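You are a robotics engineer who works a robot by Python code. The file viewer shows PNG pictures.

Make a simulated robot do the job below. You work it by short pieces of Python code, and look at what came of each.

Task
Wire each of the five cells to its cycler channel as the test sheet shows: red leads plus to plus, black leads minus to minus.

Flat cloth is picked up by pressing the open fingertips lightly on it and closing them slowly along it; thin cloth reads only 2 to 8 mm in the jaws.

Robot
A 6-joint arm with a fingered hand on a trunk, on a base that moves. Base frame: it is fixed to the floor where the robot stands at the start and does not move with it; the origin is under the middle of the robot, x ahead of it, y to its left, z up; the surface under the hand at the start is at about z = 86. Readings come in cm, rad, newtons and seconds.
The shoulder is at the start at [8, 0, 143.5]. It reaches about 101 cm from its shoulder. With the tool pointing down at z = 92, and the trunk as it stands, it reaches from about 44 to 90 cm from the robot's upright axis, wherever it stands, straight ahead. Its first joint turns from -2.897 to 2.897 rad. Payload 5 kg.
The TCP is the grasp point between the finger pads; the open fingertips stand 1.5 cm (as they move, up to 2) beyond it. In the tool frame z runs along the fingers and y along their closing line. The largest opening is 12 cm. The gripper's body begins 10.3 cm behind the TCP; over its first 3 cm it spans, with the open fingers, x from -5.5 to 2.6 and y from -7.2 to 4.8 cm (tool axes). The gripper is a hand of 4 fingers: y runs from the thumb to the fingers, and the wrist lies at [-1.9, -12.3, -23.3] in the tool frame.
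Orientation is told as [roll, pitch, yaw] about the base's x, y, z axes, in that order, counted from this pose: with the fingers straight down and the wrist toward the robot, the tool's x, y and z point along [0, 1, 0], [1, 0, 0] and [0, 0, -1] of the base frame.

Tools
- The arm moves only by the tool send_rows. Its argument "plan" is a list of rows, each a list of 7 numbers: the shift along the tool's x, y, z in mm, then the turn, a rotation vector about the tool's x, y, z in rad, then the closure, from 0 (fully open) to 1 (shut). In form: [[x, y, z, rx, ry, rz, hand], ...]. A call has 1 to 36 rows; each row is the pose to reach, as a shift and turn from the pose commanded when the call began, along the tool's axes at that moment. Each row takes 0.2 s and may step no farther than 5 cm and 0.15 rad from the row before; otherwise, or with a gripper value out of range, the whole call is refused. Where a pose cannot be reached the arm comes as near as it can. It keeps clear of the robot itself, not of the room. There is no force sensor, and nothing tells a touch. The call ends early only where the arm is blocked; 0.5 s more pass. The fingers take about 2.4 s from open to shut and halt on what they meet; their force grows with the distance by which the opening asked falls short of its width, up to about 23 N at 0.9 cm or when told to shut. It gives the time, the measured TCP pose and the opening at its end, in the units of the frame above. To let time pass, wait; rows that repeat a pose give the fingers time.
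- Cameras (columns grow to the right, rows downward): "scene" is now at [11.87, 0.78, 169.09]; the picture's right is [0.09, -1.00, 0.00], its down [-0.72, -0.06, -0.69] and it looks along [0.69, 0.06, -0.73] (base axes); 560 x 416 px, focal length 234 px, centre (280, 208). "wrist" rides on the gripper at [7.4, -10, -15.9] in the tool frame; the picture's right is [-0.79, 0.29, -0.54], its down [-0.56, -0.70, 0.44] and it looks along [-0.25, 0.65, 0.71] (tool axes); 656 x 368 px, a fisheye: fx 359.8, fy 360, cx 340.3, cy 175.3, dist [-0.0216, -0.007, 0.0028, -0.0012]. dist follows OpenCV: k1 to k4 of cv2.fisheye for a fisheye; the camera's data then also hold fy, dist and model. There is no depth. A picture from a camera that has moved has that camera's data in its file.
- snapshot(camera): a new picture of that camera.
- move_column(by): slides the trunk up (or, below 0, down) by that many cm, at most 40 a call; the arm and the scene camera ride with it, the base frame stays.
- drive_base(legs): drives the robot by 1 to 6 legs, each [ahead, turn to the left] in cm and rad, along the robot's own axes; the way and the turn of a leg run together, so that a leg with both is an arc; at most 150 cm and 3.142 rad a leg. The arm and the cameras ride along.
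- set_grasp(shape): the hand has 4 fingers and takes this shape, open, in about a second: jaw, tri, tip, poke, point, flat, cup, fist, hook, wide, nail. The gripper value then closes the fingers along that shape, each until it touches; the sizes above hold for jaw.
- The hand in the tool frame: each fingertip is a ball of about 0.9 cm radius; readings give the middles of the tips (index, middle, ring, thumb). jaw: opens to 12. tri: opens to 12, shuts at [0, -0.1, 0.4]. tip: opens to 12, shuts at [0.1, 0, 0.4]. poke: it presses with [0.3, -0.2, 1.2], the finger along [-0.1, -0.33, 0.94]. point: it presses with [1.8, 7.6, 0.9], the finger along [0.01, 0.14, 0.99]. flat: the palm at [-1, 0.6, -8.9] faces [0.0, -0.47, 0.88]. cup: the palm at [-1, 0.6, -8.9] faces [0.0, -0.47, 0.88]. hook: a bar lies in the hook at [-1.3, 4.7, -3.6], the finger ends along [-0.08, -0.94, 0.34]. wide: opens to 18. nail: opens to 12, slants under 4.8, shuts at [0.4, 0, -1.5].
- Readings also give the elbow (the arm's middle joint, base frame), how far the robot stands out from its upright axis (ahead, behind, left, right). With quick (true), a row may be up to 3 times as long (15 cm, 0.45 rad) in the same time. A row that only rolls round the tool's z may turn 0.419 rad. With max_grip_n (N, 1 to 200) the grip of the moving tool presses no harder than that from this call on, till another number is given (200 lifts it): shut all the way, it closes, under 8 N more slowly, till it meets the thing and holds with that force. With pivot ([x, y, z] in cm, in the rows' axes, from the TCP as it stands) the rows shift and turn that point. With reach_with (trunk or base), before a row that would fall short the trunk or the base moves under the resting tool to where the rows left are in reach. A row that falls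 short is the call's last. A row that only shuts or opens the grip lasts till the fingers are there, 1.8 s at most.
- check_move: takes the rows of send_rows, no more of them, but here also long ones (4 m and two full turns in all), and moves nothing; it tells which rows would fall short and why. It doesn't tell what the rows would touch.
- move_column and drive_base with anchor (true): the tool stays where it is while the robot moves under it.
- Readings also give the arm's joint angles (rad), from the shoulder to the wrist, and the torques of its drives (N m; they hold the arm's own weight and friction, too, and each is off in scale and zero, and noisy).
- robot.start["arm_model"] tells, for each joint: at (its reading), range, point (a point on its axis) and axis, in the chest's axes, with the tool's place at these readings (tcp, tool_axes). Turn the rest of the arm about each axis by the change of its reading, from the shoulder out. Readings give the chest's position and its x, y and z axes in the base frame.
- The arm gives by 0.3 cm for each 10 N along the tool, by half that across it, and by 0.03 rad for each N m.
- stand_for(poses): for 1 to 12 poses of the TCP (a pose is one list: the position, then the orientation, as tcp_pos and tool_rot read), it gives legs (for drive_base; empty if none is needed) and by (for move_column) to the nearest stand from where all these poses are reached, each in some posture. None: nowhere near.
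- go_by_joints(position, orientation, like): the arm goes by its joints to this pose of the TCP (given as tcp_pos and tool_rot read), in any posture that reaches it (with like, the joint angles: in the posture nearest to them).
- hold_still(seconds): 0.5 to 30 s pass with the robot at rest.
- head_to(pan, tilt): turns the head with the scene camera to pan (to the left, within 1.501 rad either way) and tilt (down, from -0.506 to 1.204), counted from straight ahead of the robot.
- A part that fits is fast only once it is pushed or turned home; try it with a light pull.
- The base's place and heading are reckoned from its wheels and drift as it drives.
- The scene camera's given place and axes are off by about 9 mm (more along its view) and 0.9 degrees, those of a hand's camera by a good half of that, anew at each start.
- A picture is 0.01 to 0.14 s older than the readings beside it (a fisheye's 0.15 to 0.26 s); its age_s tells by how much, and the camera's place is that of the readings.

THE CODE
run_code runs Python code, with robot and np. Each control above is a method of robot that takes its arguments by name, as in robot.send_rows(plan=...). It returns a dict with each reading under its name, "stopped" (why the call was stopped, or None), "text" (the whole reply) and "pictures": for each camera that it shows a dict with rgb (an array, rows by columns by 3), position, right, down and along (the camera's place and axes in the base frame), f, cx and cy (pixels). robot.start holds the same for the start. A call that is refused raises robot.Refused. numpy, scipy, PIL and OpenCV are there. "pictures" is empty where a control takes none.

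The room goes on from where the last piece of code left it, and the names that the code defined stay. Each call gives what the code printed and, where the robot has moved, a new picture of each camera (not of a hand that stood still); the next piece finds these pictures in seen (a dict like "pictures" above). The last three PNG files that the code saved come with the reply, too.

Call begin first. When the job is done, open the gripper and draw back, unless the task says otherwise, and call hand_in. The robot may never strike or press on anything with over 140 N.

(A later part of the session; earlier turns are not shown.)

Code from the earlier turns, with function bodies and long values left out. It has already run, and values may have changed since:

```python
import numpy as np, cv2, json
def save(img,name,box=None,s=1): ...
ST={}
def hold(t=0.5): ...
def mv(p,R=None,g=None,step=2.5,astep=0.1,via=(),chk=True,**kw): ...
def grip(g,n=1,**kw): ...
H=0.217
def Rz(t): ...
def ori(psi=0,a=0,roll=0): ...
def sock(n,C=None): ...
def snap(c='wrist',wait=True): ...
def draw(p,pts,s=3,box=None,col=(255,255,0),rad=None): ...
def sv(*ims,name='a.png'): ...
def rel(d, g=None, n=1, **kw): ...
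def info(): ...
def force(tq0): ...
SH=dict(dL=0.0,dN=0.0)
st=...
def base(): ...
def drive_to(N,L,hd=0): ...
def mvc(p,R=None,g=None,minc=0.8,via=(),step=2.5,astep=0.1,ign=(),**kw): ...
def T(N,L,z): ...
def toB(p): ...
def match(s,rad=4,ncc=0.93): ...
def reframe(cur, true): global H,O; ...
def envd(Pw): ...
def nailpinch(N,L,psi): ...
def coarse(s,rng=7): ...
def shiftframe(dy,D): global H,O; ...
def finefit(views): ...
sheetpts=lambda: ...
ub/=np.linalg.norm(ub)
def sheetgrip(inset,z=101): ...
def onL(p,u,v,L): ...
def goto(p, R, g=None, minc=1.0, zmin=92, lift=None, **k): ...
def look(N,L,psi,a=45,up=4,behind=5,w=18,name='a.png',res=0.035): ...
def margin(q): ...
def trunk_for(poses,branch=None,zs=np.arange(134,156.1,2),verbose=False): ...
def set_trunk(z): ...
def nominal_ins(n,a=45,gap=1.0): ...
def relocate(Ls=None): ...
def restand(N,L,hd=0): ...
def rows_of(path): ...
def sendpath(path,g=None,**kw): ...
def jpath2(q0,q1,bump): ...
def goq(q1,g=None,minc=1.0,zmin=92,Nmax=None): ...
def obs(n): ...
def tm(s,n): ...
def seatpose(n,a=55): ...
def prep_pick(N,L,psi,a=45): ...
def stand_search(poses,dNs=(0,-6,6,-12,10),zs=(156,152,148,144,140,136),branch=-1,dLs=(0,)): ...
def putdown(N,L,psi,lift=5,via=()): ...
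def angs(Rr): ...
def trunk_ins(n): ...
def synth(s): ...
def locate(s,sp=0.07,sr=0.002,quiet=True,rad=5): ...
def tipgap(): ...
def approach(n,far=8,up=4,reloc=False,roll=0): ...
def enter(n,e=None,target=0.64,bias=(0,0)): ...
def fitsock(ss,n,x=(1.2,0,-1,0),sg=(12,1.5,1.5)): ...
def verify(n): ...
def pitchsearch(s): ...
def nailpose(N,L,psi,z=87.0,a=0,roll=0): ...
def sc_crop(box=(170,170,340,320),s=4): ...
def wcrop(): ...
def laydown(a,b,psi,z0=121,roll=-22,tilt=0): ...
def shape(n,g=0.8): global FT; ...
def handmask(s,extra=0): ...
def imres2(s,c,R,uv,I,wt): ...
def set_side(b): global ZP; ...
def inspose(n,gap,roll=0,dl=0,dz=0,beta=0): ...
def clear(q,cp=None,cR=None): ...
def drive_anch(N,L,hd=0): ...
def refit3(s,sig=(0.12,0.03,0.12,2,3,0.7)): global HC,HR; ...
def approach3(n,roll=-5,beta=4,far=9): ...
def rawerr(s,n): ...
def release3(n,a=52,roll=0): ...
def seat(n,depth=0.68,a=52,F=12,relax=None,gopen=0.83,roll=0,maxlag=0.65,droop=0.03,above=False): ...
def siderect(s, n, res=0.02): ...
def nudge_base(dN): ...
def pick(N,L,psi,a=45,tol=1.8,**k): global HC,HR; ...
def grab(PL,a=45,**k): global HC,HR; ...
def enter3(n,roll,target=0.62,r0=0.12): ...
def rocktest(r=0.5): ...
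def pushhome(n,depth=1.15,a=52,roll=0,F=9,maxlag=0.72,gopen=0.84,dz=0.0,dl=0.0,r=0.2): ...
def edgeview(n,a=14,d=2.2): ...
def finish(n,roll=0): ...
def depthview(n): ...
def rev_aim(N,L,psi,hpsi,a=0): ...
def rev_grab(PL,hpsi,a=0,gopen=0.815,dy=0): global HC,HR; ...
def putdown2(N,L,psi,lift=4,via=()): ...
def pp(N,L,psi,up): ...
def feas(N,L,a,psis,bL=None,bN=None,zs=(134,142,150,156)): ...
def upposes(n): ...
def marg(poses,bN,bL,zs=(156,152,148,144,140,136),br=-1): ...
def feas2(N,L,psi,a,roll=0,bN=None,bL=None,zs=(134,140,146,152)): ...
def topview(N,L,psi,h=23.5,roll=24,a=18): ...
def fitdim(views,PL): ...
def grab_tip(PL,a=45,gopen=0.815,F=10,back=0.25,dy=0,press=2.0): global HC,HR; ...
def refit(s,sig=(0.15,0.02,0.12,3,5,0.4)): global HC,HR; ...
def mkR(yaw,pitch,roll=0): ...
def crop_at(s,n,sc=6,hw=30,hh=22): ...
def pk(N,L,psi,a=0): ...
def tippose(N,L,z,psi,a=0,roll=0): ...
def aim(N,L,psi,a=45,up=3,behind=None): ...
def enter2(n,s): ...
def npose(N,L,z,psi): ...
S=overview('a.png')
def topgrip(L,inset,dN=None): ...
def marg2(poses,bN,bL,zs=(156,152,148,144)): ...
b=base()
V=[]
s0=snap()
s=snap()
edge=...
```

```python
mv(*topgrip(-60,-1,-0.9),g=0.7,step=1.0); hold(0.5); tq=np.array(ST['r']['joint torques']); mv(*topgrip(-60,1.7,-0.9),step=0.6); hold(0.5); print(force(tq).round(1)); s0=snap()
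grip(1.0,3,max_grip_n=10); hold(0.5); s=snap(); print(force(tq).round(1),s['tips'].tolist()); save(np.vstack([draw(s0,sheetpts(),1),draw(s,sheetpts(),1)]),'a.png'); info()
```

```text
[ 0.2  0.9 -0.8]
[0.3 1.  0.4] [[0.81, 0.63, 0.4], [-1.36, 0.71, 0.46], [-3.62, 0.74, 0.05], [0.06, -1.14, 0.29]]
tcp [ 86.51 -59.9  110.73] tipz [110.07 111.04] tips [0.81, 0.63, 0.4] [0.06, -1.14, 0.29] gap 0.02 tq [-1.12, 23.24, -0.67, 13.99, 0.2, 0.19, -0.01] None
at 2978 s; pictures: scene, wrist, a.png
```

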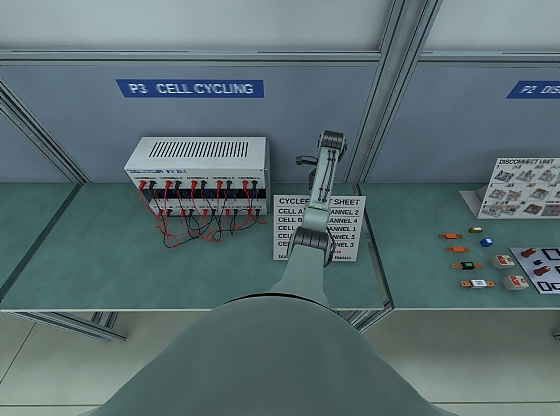

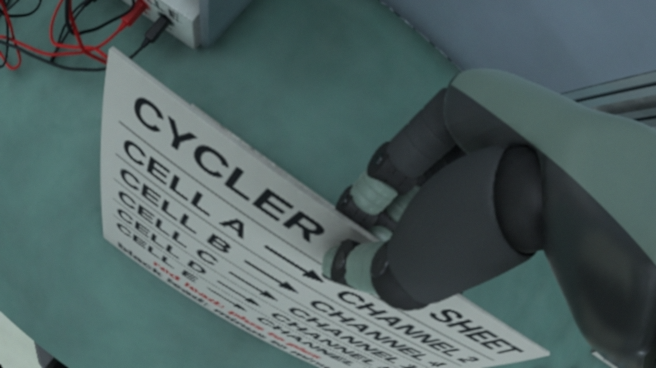

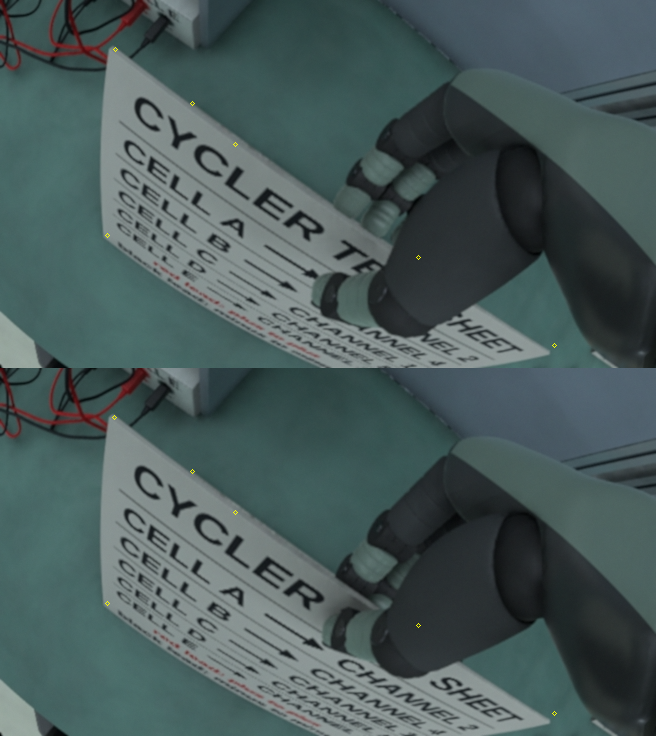

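```python
def relB(d,n): rel(Rz(H)@np.array(d,float),n=n)
p_start=toB(ST['p']); tq=np.array(ST['r']['joint torques'])
R_=ST['R'].copy()
for k in range(3):
    mv(T(*(p_start+[0.06*(k+1),k+1,0.08])),R_,step=0.35); print(force(tq).round(1),toB(ST['p']).round(2),np.array(ST['r']['fingertips'])[[0,3]].tolist())
s=snap(); SH.update(dL=-8.3,dN=-0.55); save(draw(s,sheetpts(),2),'a.png')
```

```text
[-1.2 -0.1 -0.2] [ 86.77 -58.87 110.82] [[0.81, 0.63, 0.4], [0.06, -1.14, 0.29]]
[-0.5  0.   0.7] [ 86.51 -57.79 110.84] [[0.81, 0.63, 0.4], [0.06, -1.14, 0.29]]
[-0.8 -0.8  0. ] [ 86.64 -56.96 110.82] [[0.81, 0.63, 0.4], [0.06, -1.14, 0.29]]
at 2982 s; pictures: scene, wrist, a.png
```

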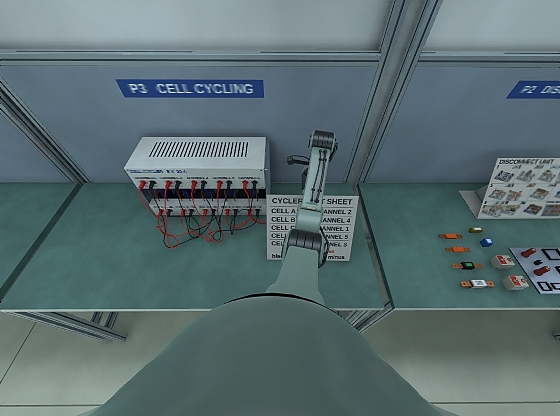

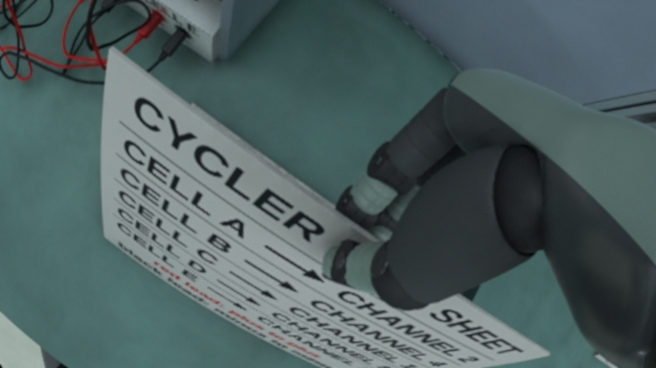

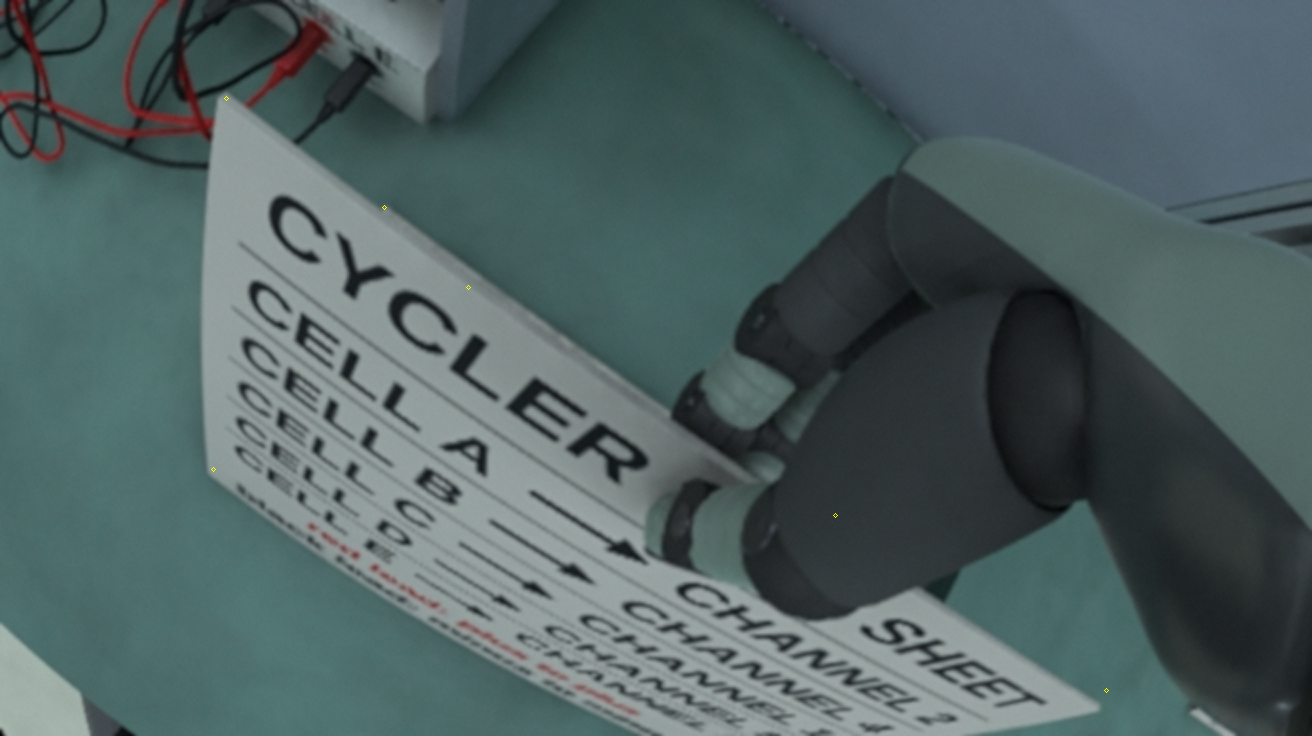

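```python
for dl in (4.5,6,7.5,8.7,9.8):
    mv(T(*(p_start+[0.06*dl,dl,0.08])),R_,step=0.35); F=force(tq); print(dl,F.round(1),toB(ST['p']).round(2))
    if np.linalg.norm(F)>5: break
mv(T(*(p_start+[0.06*dl,dl,0.0])),R_,step=0.35); SH.update(dL=-11.3+dl,dN=-0.7+0.06*dl); hold(0.5); s=snap(); save(draw(s,sheetpts(),2),'a.png')
```

```text
4.5 [-0.   0.7 -1.7] [ 86.73 -55.63 110.75]
6 [-0.2 -0.3  0.6] [ 86.95 -53.68 110.8 ]
7.5 [-0.8  0.1  0.6] [ 87.18 -52.35 110.92]
8.7 [-0.8  0.2  0.3] [ 86.74 -51.15 110.85]
9.8 [-0.5 -0.3  0.2] [ 87.36 -50.18 110.76]
at 2990 s; pictures: scene, wrist, a.png
```

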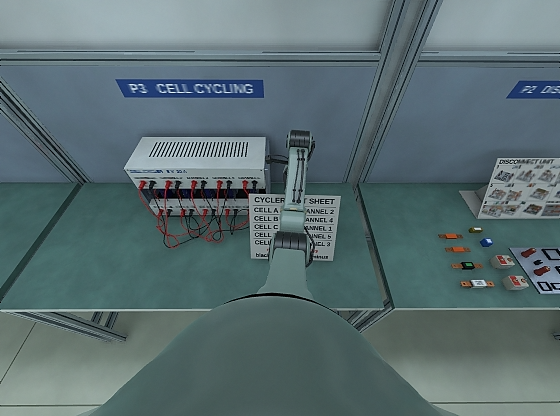

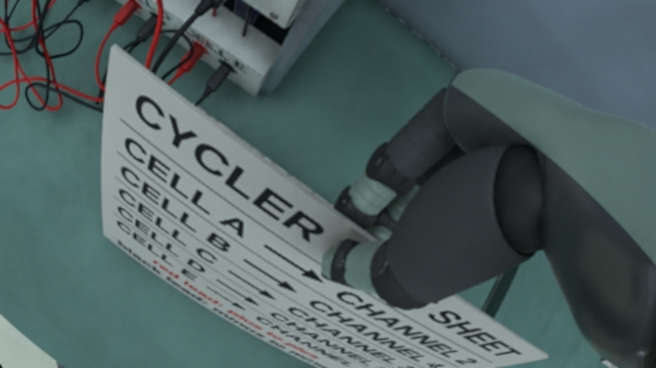

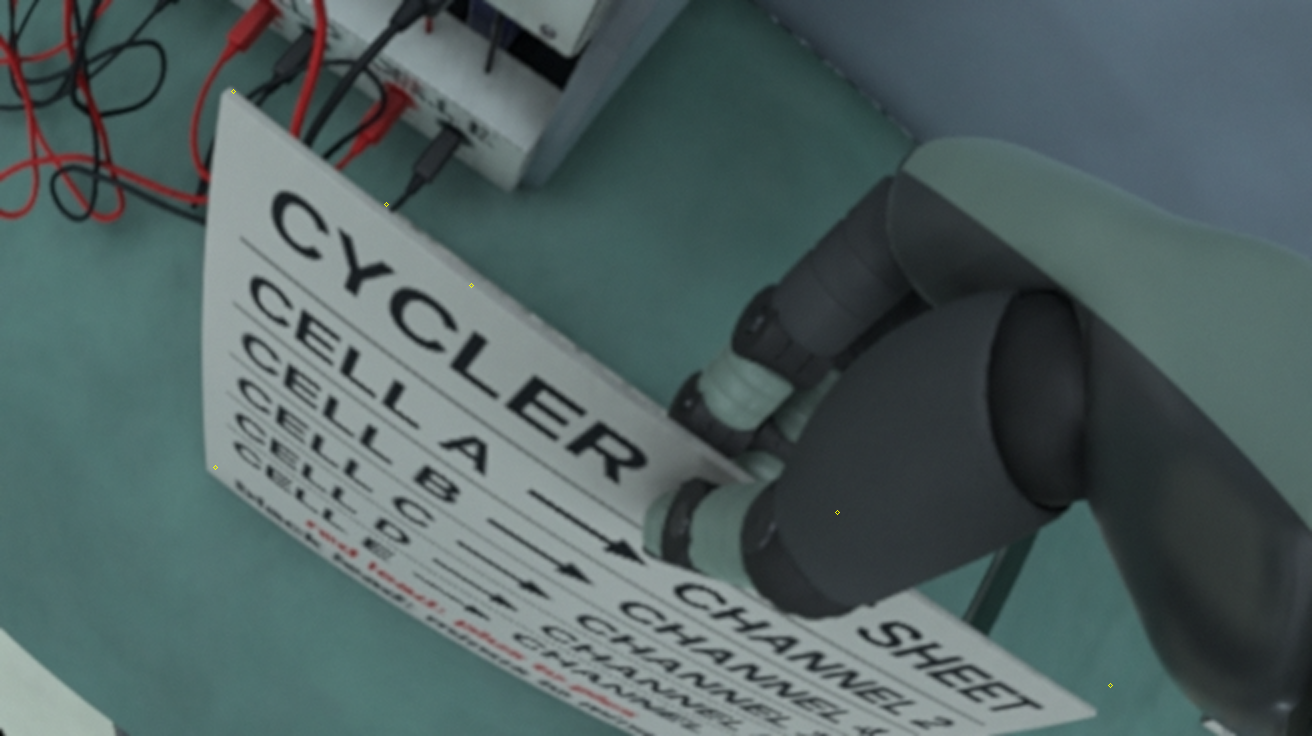

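```python
grip(0.68,2); hold(0.5); rel(Rz(H)@ub*6,n=6); s=snap(); SH.update(dL=-1.3,dN=-0.3); im1=draw(s,sheetpts(),1)
mvc(T(74,-50,120),ori(90,0,-8),via=[(T(86,-50,119),ori(90,0,8))],step=1.5); s=snap(); sv(im1,draw(s,sheetpts(),1)); shape('tip',0.8)
```

```text
at 3002 s; pictures: scene, wrist, a.png
```

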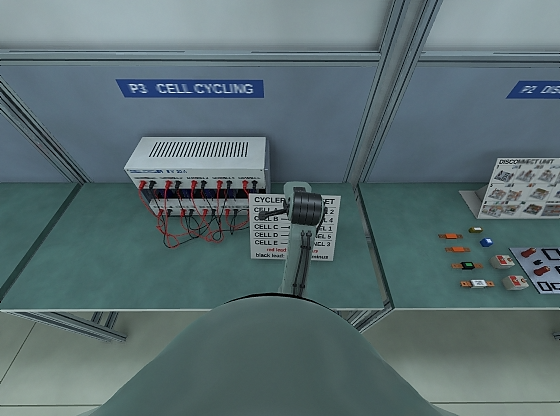

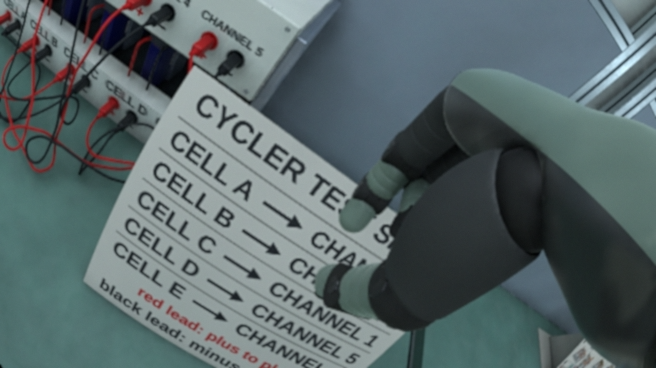

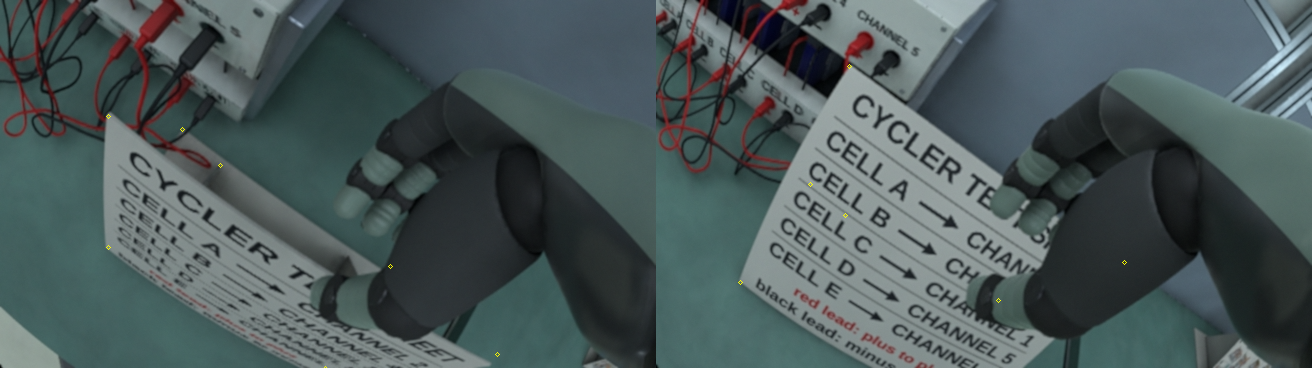

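```python
def downview(L,z=120.5,N=90.5,roll=22):
    goto(T(N,L,z),ori(90,0,roll),step=1.5); s=snap(); locate(s,quiet=False); return s
def panel(s,names,res=0.025):
    ims=[]
    for m in names:
        im=siderect(s,m,res).copy(); cv2.putText(im,m,(im.shape[1]-42,20),cv2.FONT_HERSHEY_SIMPLEX,0.7,(255,255,0),2); ims.append(im)
    return np.hstack(ims)
mvc(T(80,-42,121),ori(90,0,-2),step=1.5); sA=downview(-38)
save(np.vstack([panel(sA,['4+','4-','5+','5-']),panel(sA,['D+','D-','E+','E-'])]),'a.png')
```

```text
loc 12 [ 0.07  0.11 -0.04] [ 0.8 -3.1  0.2] rms 0.13
at 3007 s; pictures: scene, wrist, a.png
```

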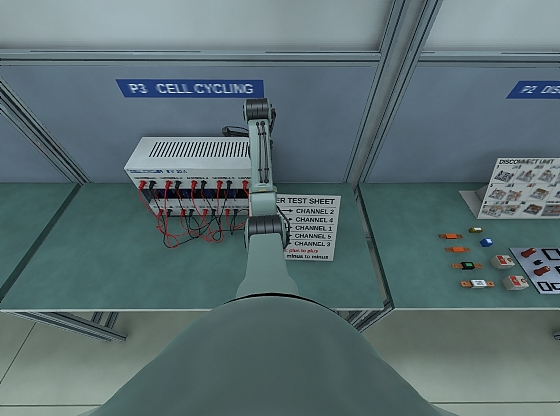

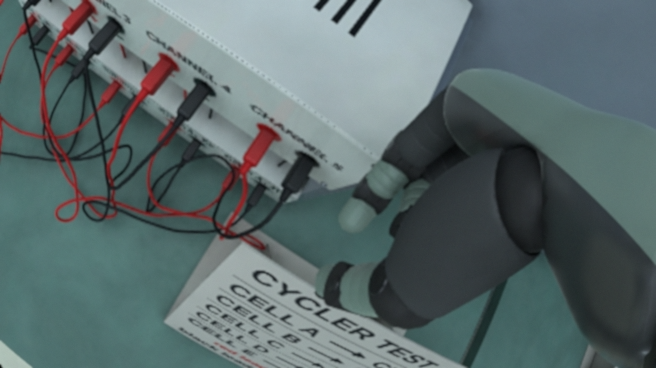

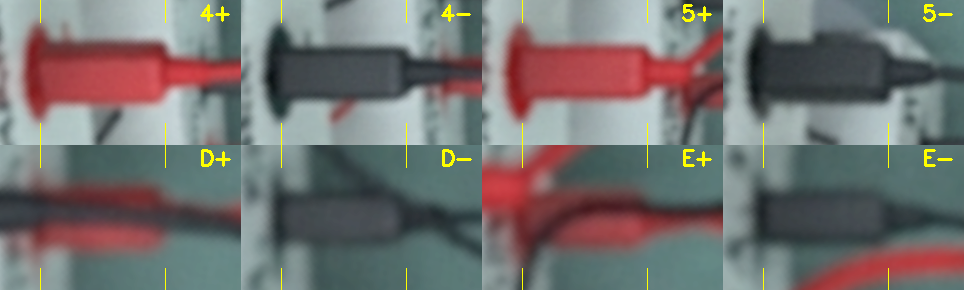

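```python
sB=downview(-17,z=121); rows=[np.vstack([panel(sB,['2+','2-','3+','3-']),panel(sB,['B+','B-','C+','C-'])])]
try:
    sC=downview(-3,z=121,roll=18); rows.append(np.vstack([panel(sC,['1+','1-','2+','2-']),panel(sC,['A+','A-','B+','B-'])]))
except RuntimeError as ex: print(ex)
save(np.vstack(rows),'a.png'); save(sB['rgb'],'b.png',None,1.6)
```

```text
loc 17 [ 0.11 -0.   -0.06] [ 0.2 -4.7  0.2] rms 0.15
loc 17 [ 0.15  0.07 -0.02] [ 1.2 -3.3 -0.5] rms 0.18
at 3014 s; pictures: scene, wrist, a.png, b.png
```

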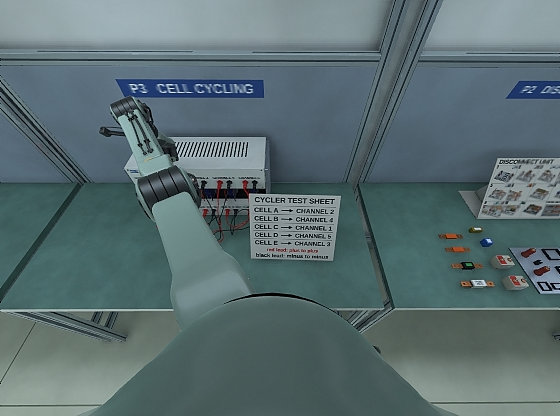

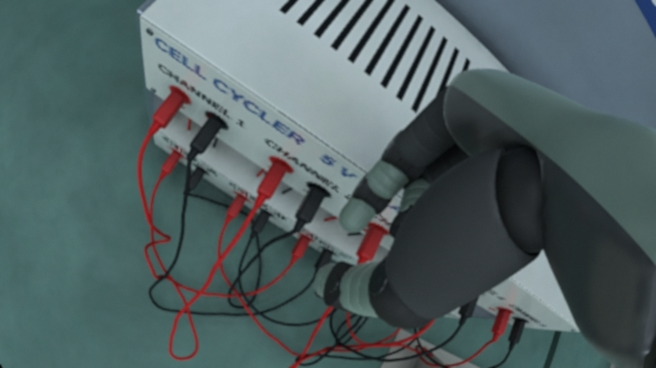

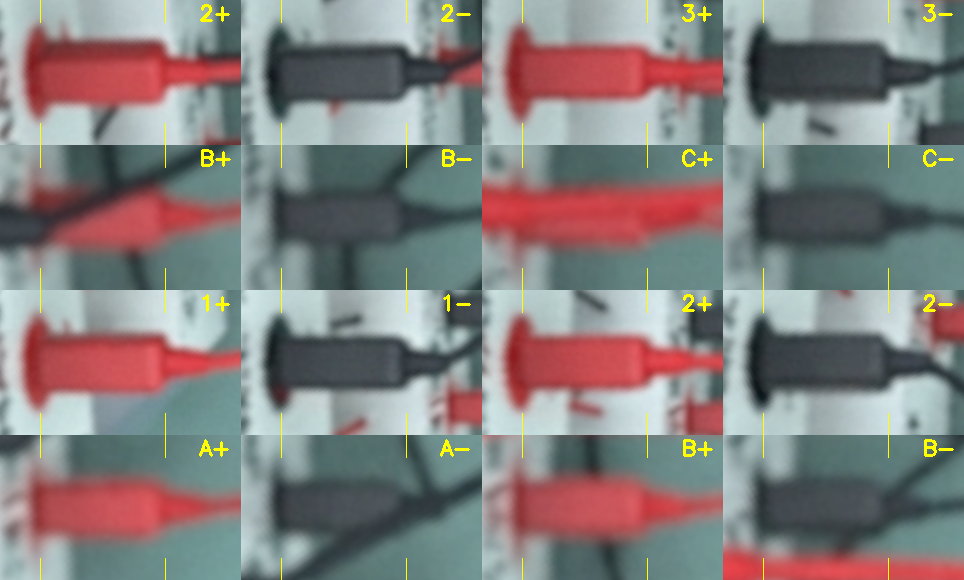

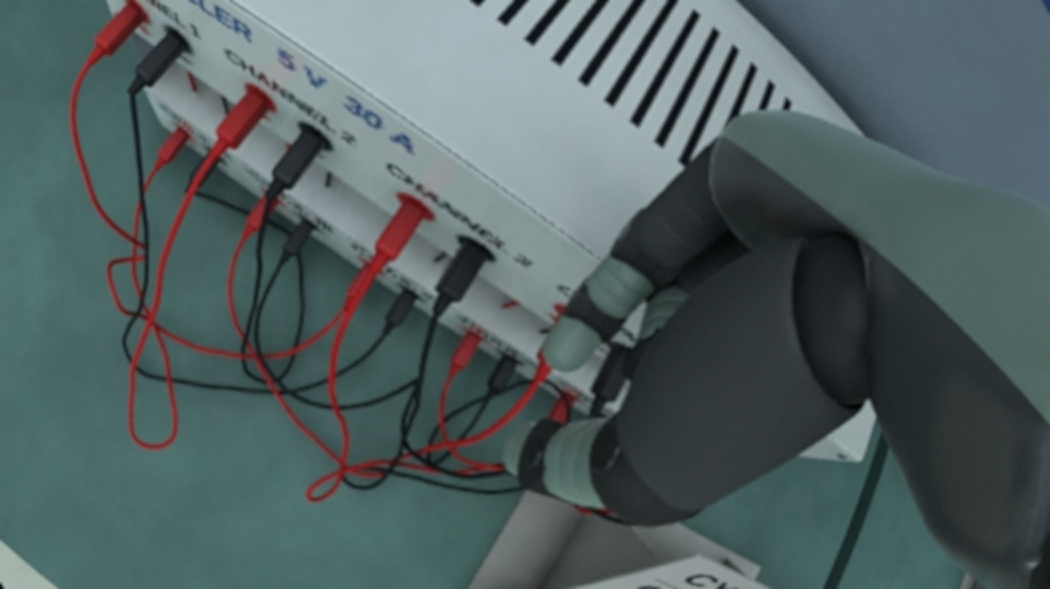

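```python
mvc(T(76,-12,121),ori(90,0,-4),step=1.5); b=base(); goto(T(b[0]+44,b[1]+4,116),ori(90,15,-8)); drive_to(2,-8,0); shape('jaw',0.0); hold(1.0)
print(list(robot.start['pictures'].keys())); S=snap('scene'); st=robot.start['pictures']['scene']
print(base().round(2), toB(ST['p']).round(1), st['position'], S['position'])
save(np.hstack([st['rgb'],S['rgb']]),'a.png')
```

```text
Traceback (most recent call last):
  File "code266", line 1, in <module>
    mvc(T(76,-12,121),ori(90,0,-4),step=1.5); b=base(); goto(T(b[0]+44,b[1]+4,116),ori(90,15,-8)); drive_to(2,-8,0); shape('jaw',0.0); hold(1.0)
                                                        ~~~~^^^^^^^^^^^^^^^^^^^^^^^^^^^^^^^^^^^^^
  File "code63", line 12, in goto
    if q is None: raise RuntimeError('no ik; '+msg)
                  ^^^^^^^^^^^^^^^^^^^^^^^^^^^^^^^^^
RuntimeError: no ik; path bad err 1.07 jump 0.13 q [ 0.2  -0.24  0.    2.57  0.34 -1.59  0.03]
at 3017 s; pictures: scene, wrist
```

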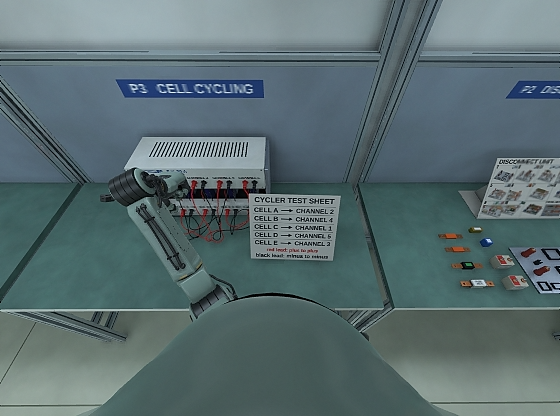

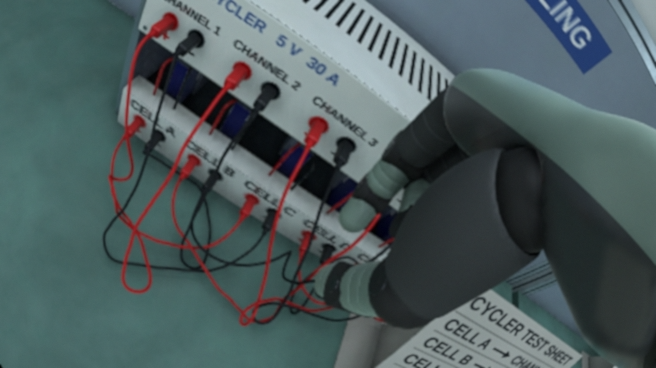

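```python
b=base(); goto(T(b[0]+48,b[1]+10,113),ori(95,15,-5)); drive_to(4,base()[1],0); drive_to(3,-6,0); shape('jaw',0.0); hold(1.0)
S=snap('scene'); st=robot.start['pictures']['scene']
print(base().round(2), toB(ST['p']).round(1), np.round(st['position'],1), np.round(S['position'],1))
save(np.hstack([st['rgb'],S['rgb']]),'a.png')
```

```text
drive [[-12.85, 0.0], [0.0, -0.01]] None [  3.45 -46.47  -0.  ]
drive [[0.0, 1.58], [40.48, 0.0], [0.0, -1.58]] None [ 2.05 -6.21  0.  ]
[ 2.05 -6.2   0.01] [ 50.4   3.3 112.9] [ 11.9   0.8 169.1] [  7.4  -3.6 180.1]
at 3036 s; pictures: scene, wrist, a.png
```

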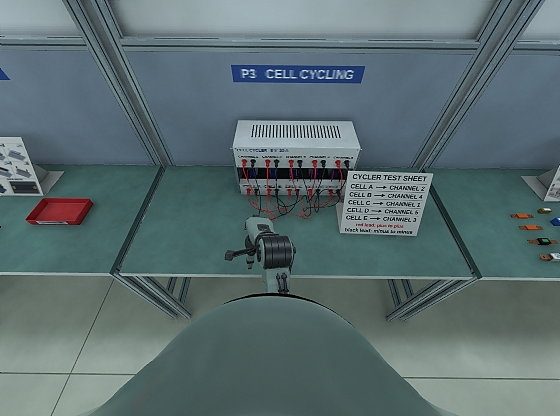

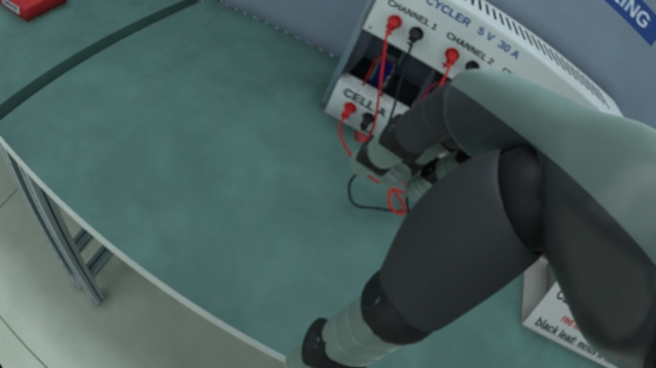

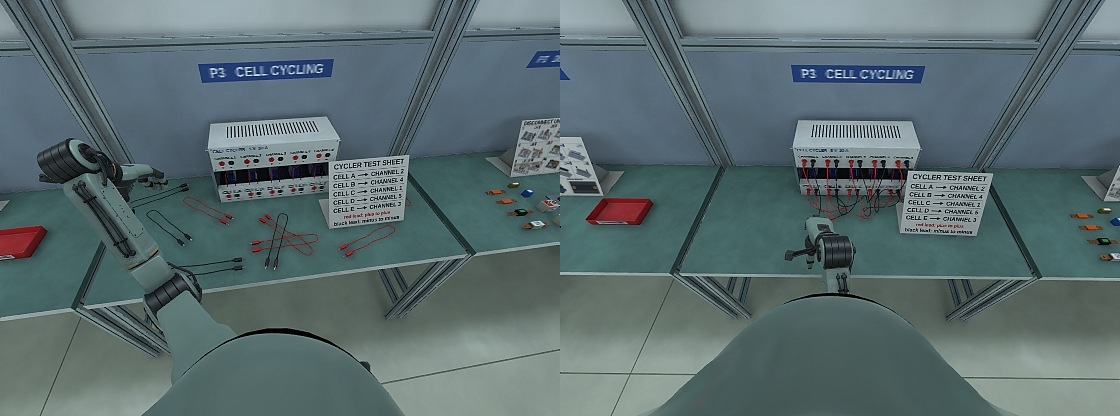

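```python
def bp(pic,u,v,z=86.0):
    d=np.array(pic['along'])+np.array(pic['right'])*(u-pic['cx'])/pic['f']+np.array(pic['down'])*(v-pic['cy'])/pic['f']; o=np.array(pic['position']); return (o+d*(z-o[2])/d[2])[:2]
def top(pic,c1,c2):
    a,b_=bp(pic,*c1),bp(pic,*c2); ex=(b_-a)/np.linalg.norm(b_-a); ey=np.array([-ex[1],ex[0]]); print('bench width',np.linalg.norm(b_-a).round(1))
    X,Y=np.meshgrid(np.arange(-4,152,0.14),np.arange(52,-4,-0.14)); P=np.dstack([a[0]+X*ex[0]+Y*ey[0],a[1]+X*ex[1]+Y*ey[1],np.full(X.shape,86.0)])-np.array(pic['position'])
    w=P@np.array(pic['along']); u=P@np.array(pic['right'])/w*pic['f']+pic['cx']; v=P@np.array(pic['down'])/w*pic['f']+pic['cy']
    im=cv2.remap(pic['rgb'],u.astype(np.float32),v.astype(np.float32),cv2.INTER_CUBIC)
    for x in range(0,151,10):
        for y in range(0,51,10): cv2.circle(im,(int((x+4)/0.14),int((52-y)/0.14)),1,(255,255,0),-1)
    return im
save(np.vstack([top(st,(82,305),(465,253)),top(S,(120,273),(472,277))]),'a.png')
```

```text
bench width 147.5
bench width 147.0
at 3036 s; pictures: a.png
```

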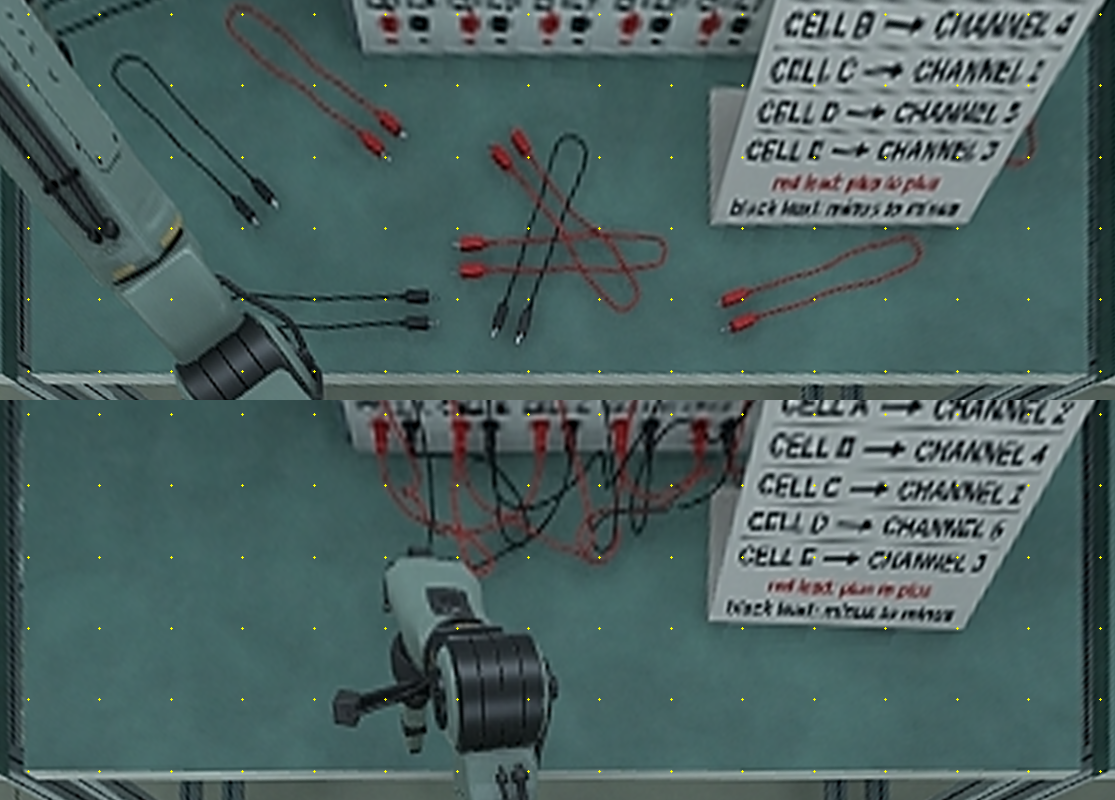

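Request:
hand_in()

```text
Handed in.
```

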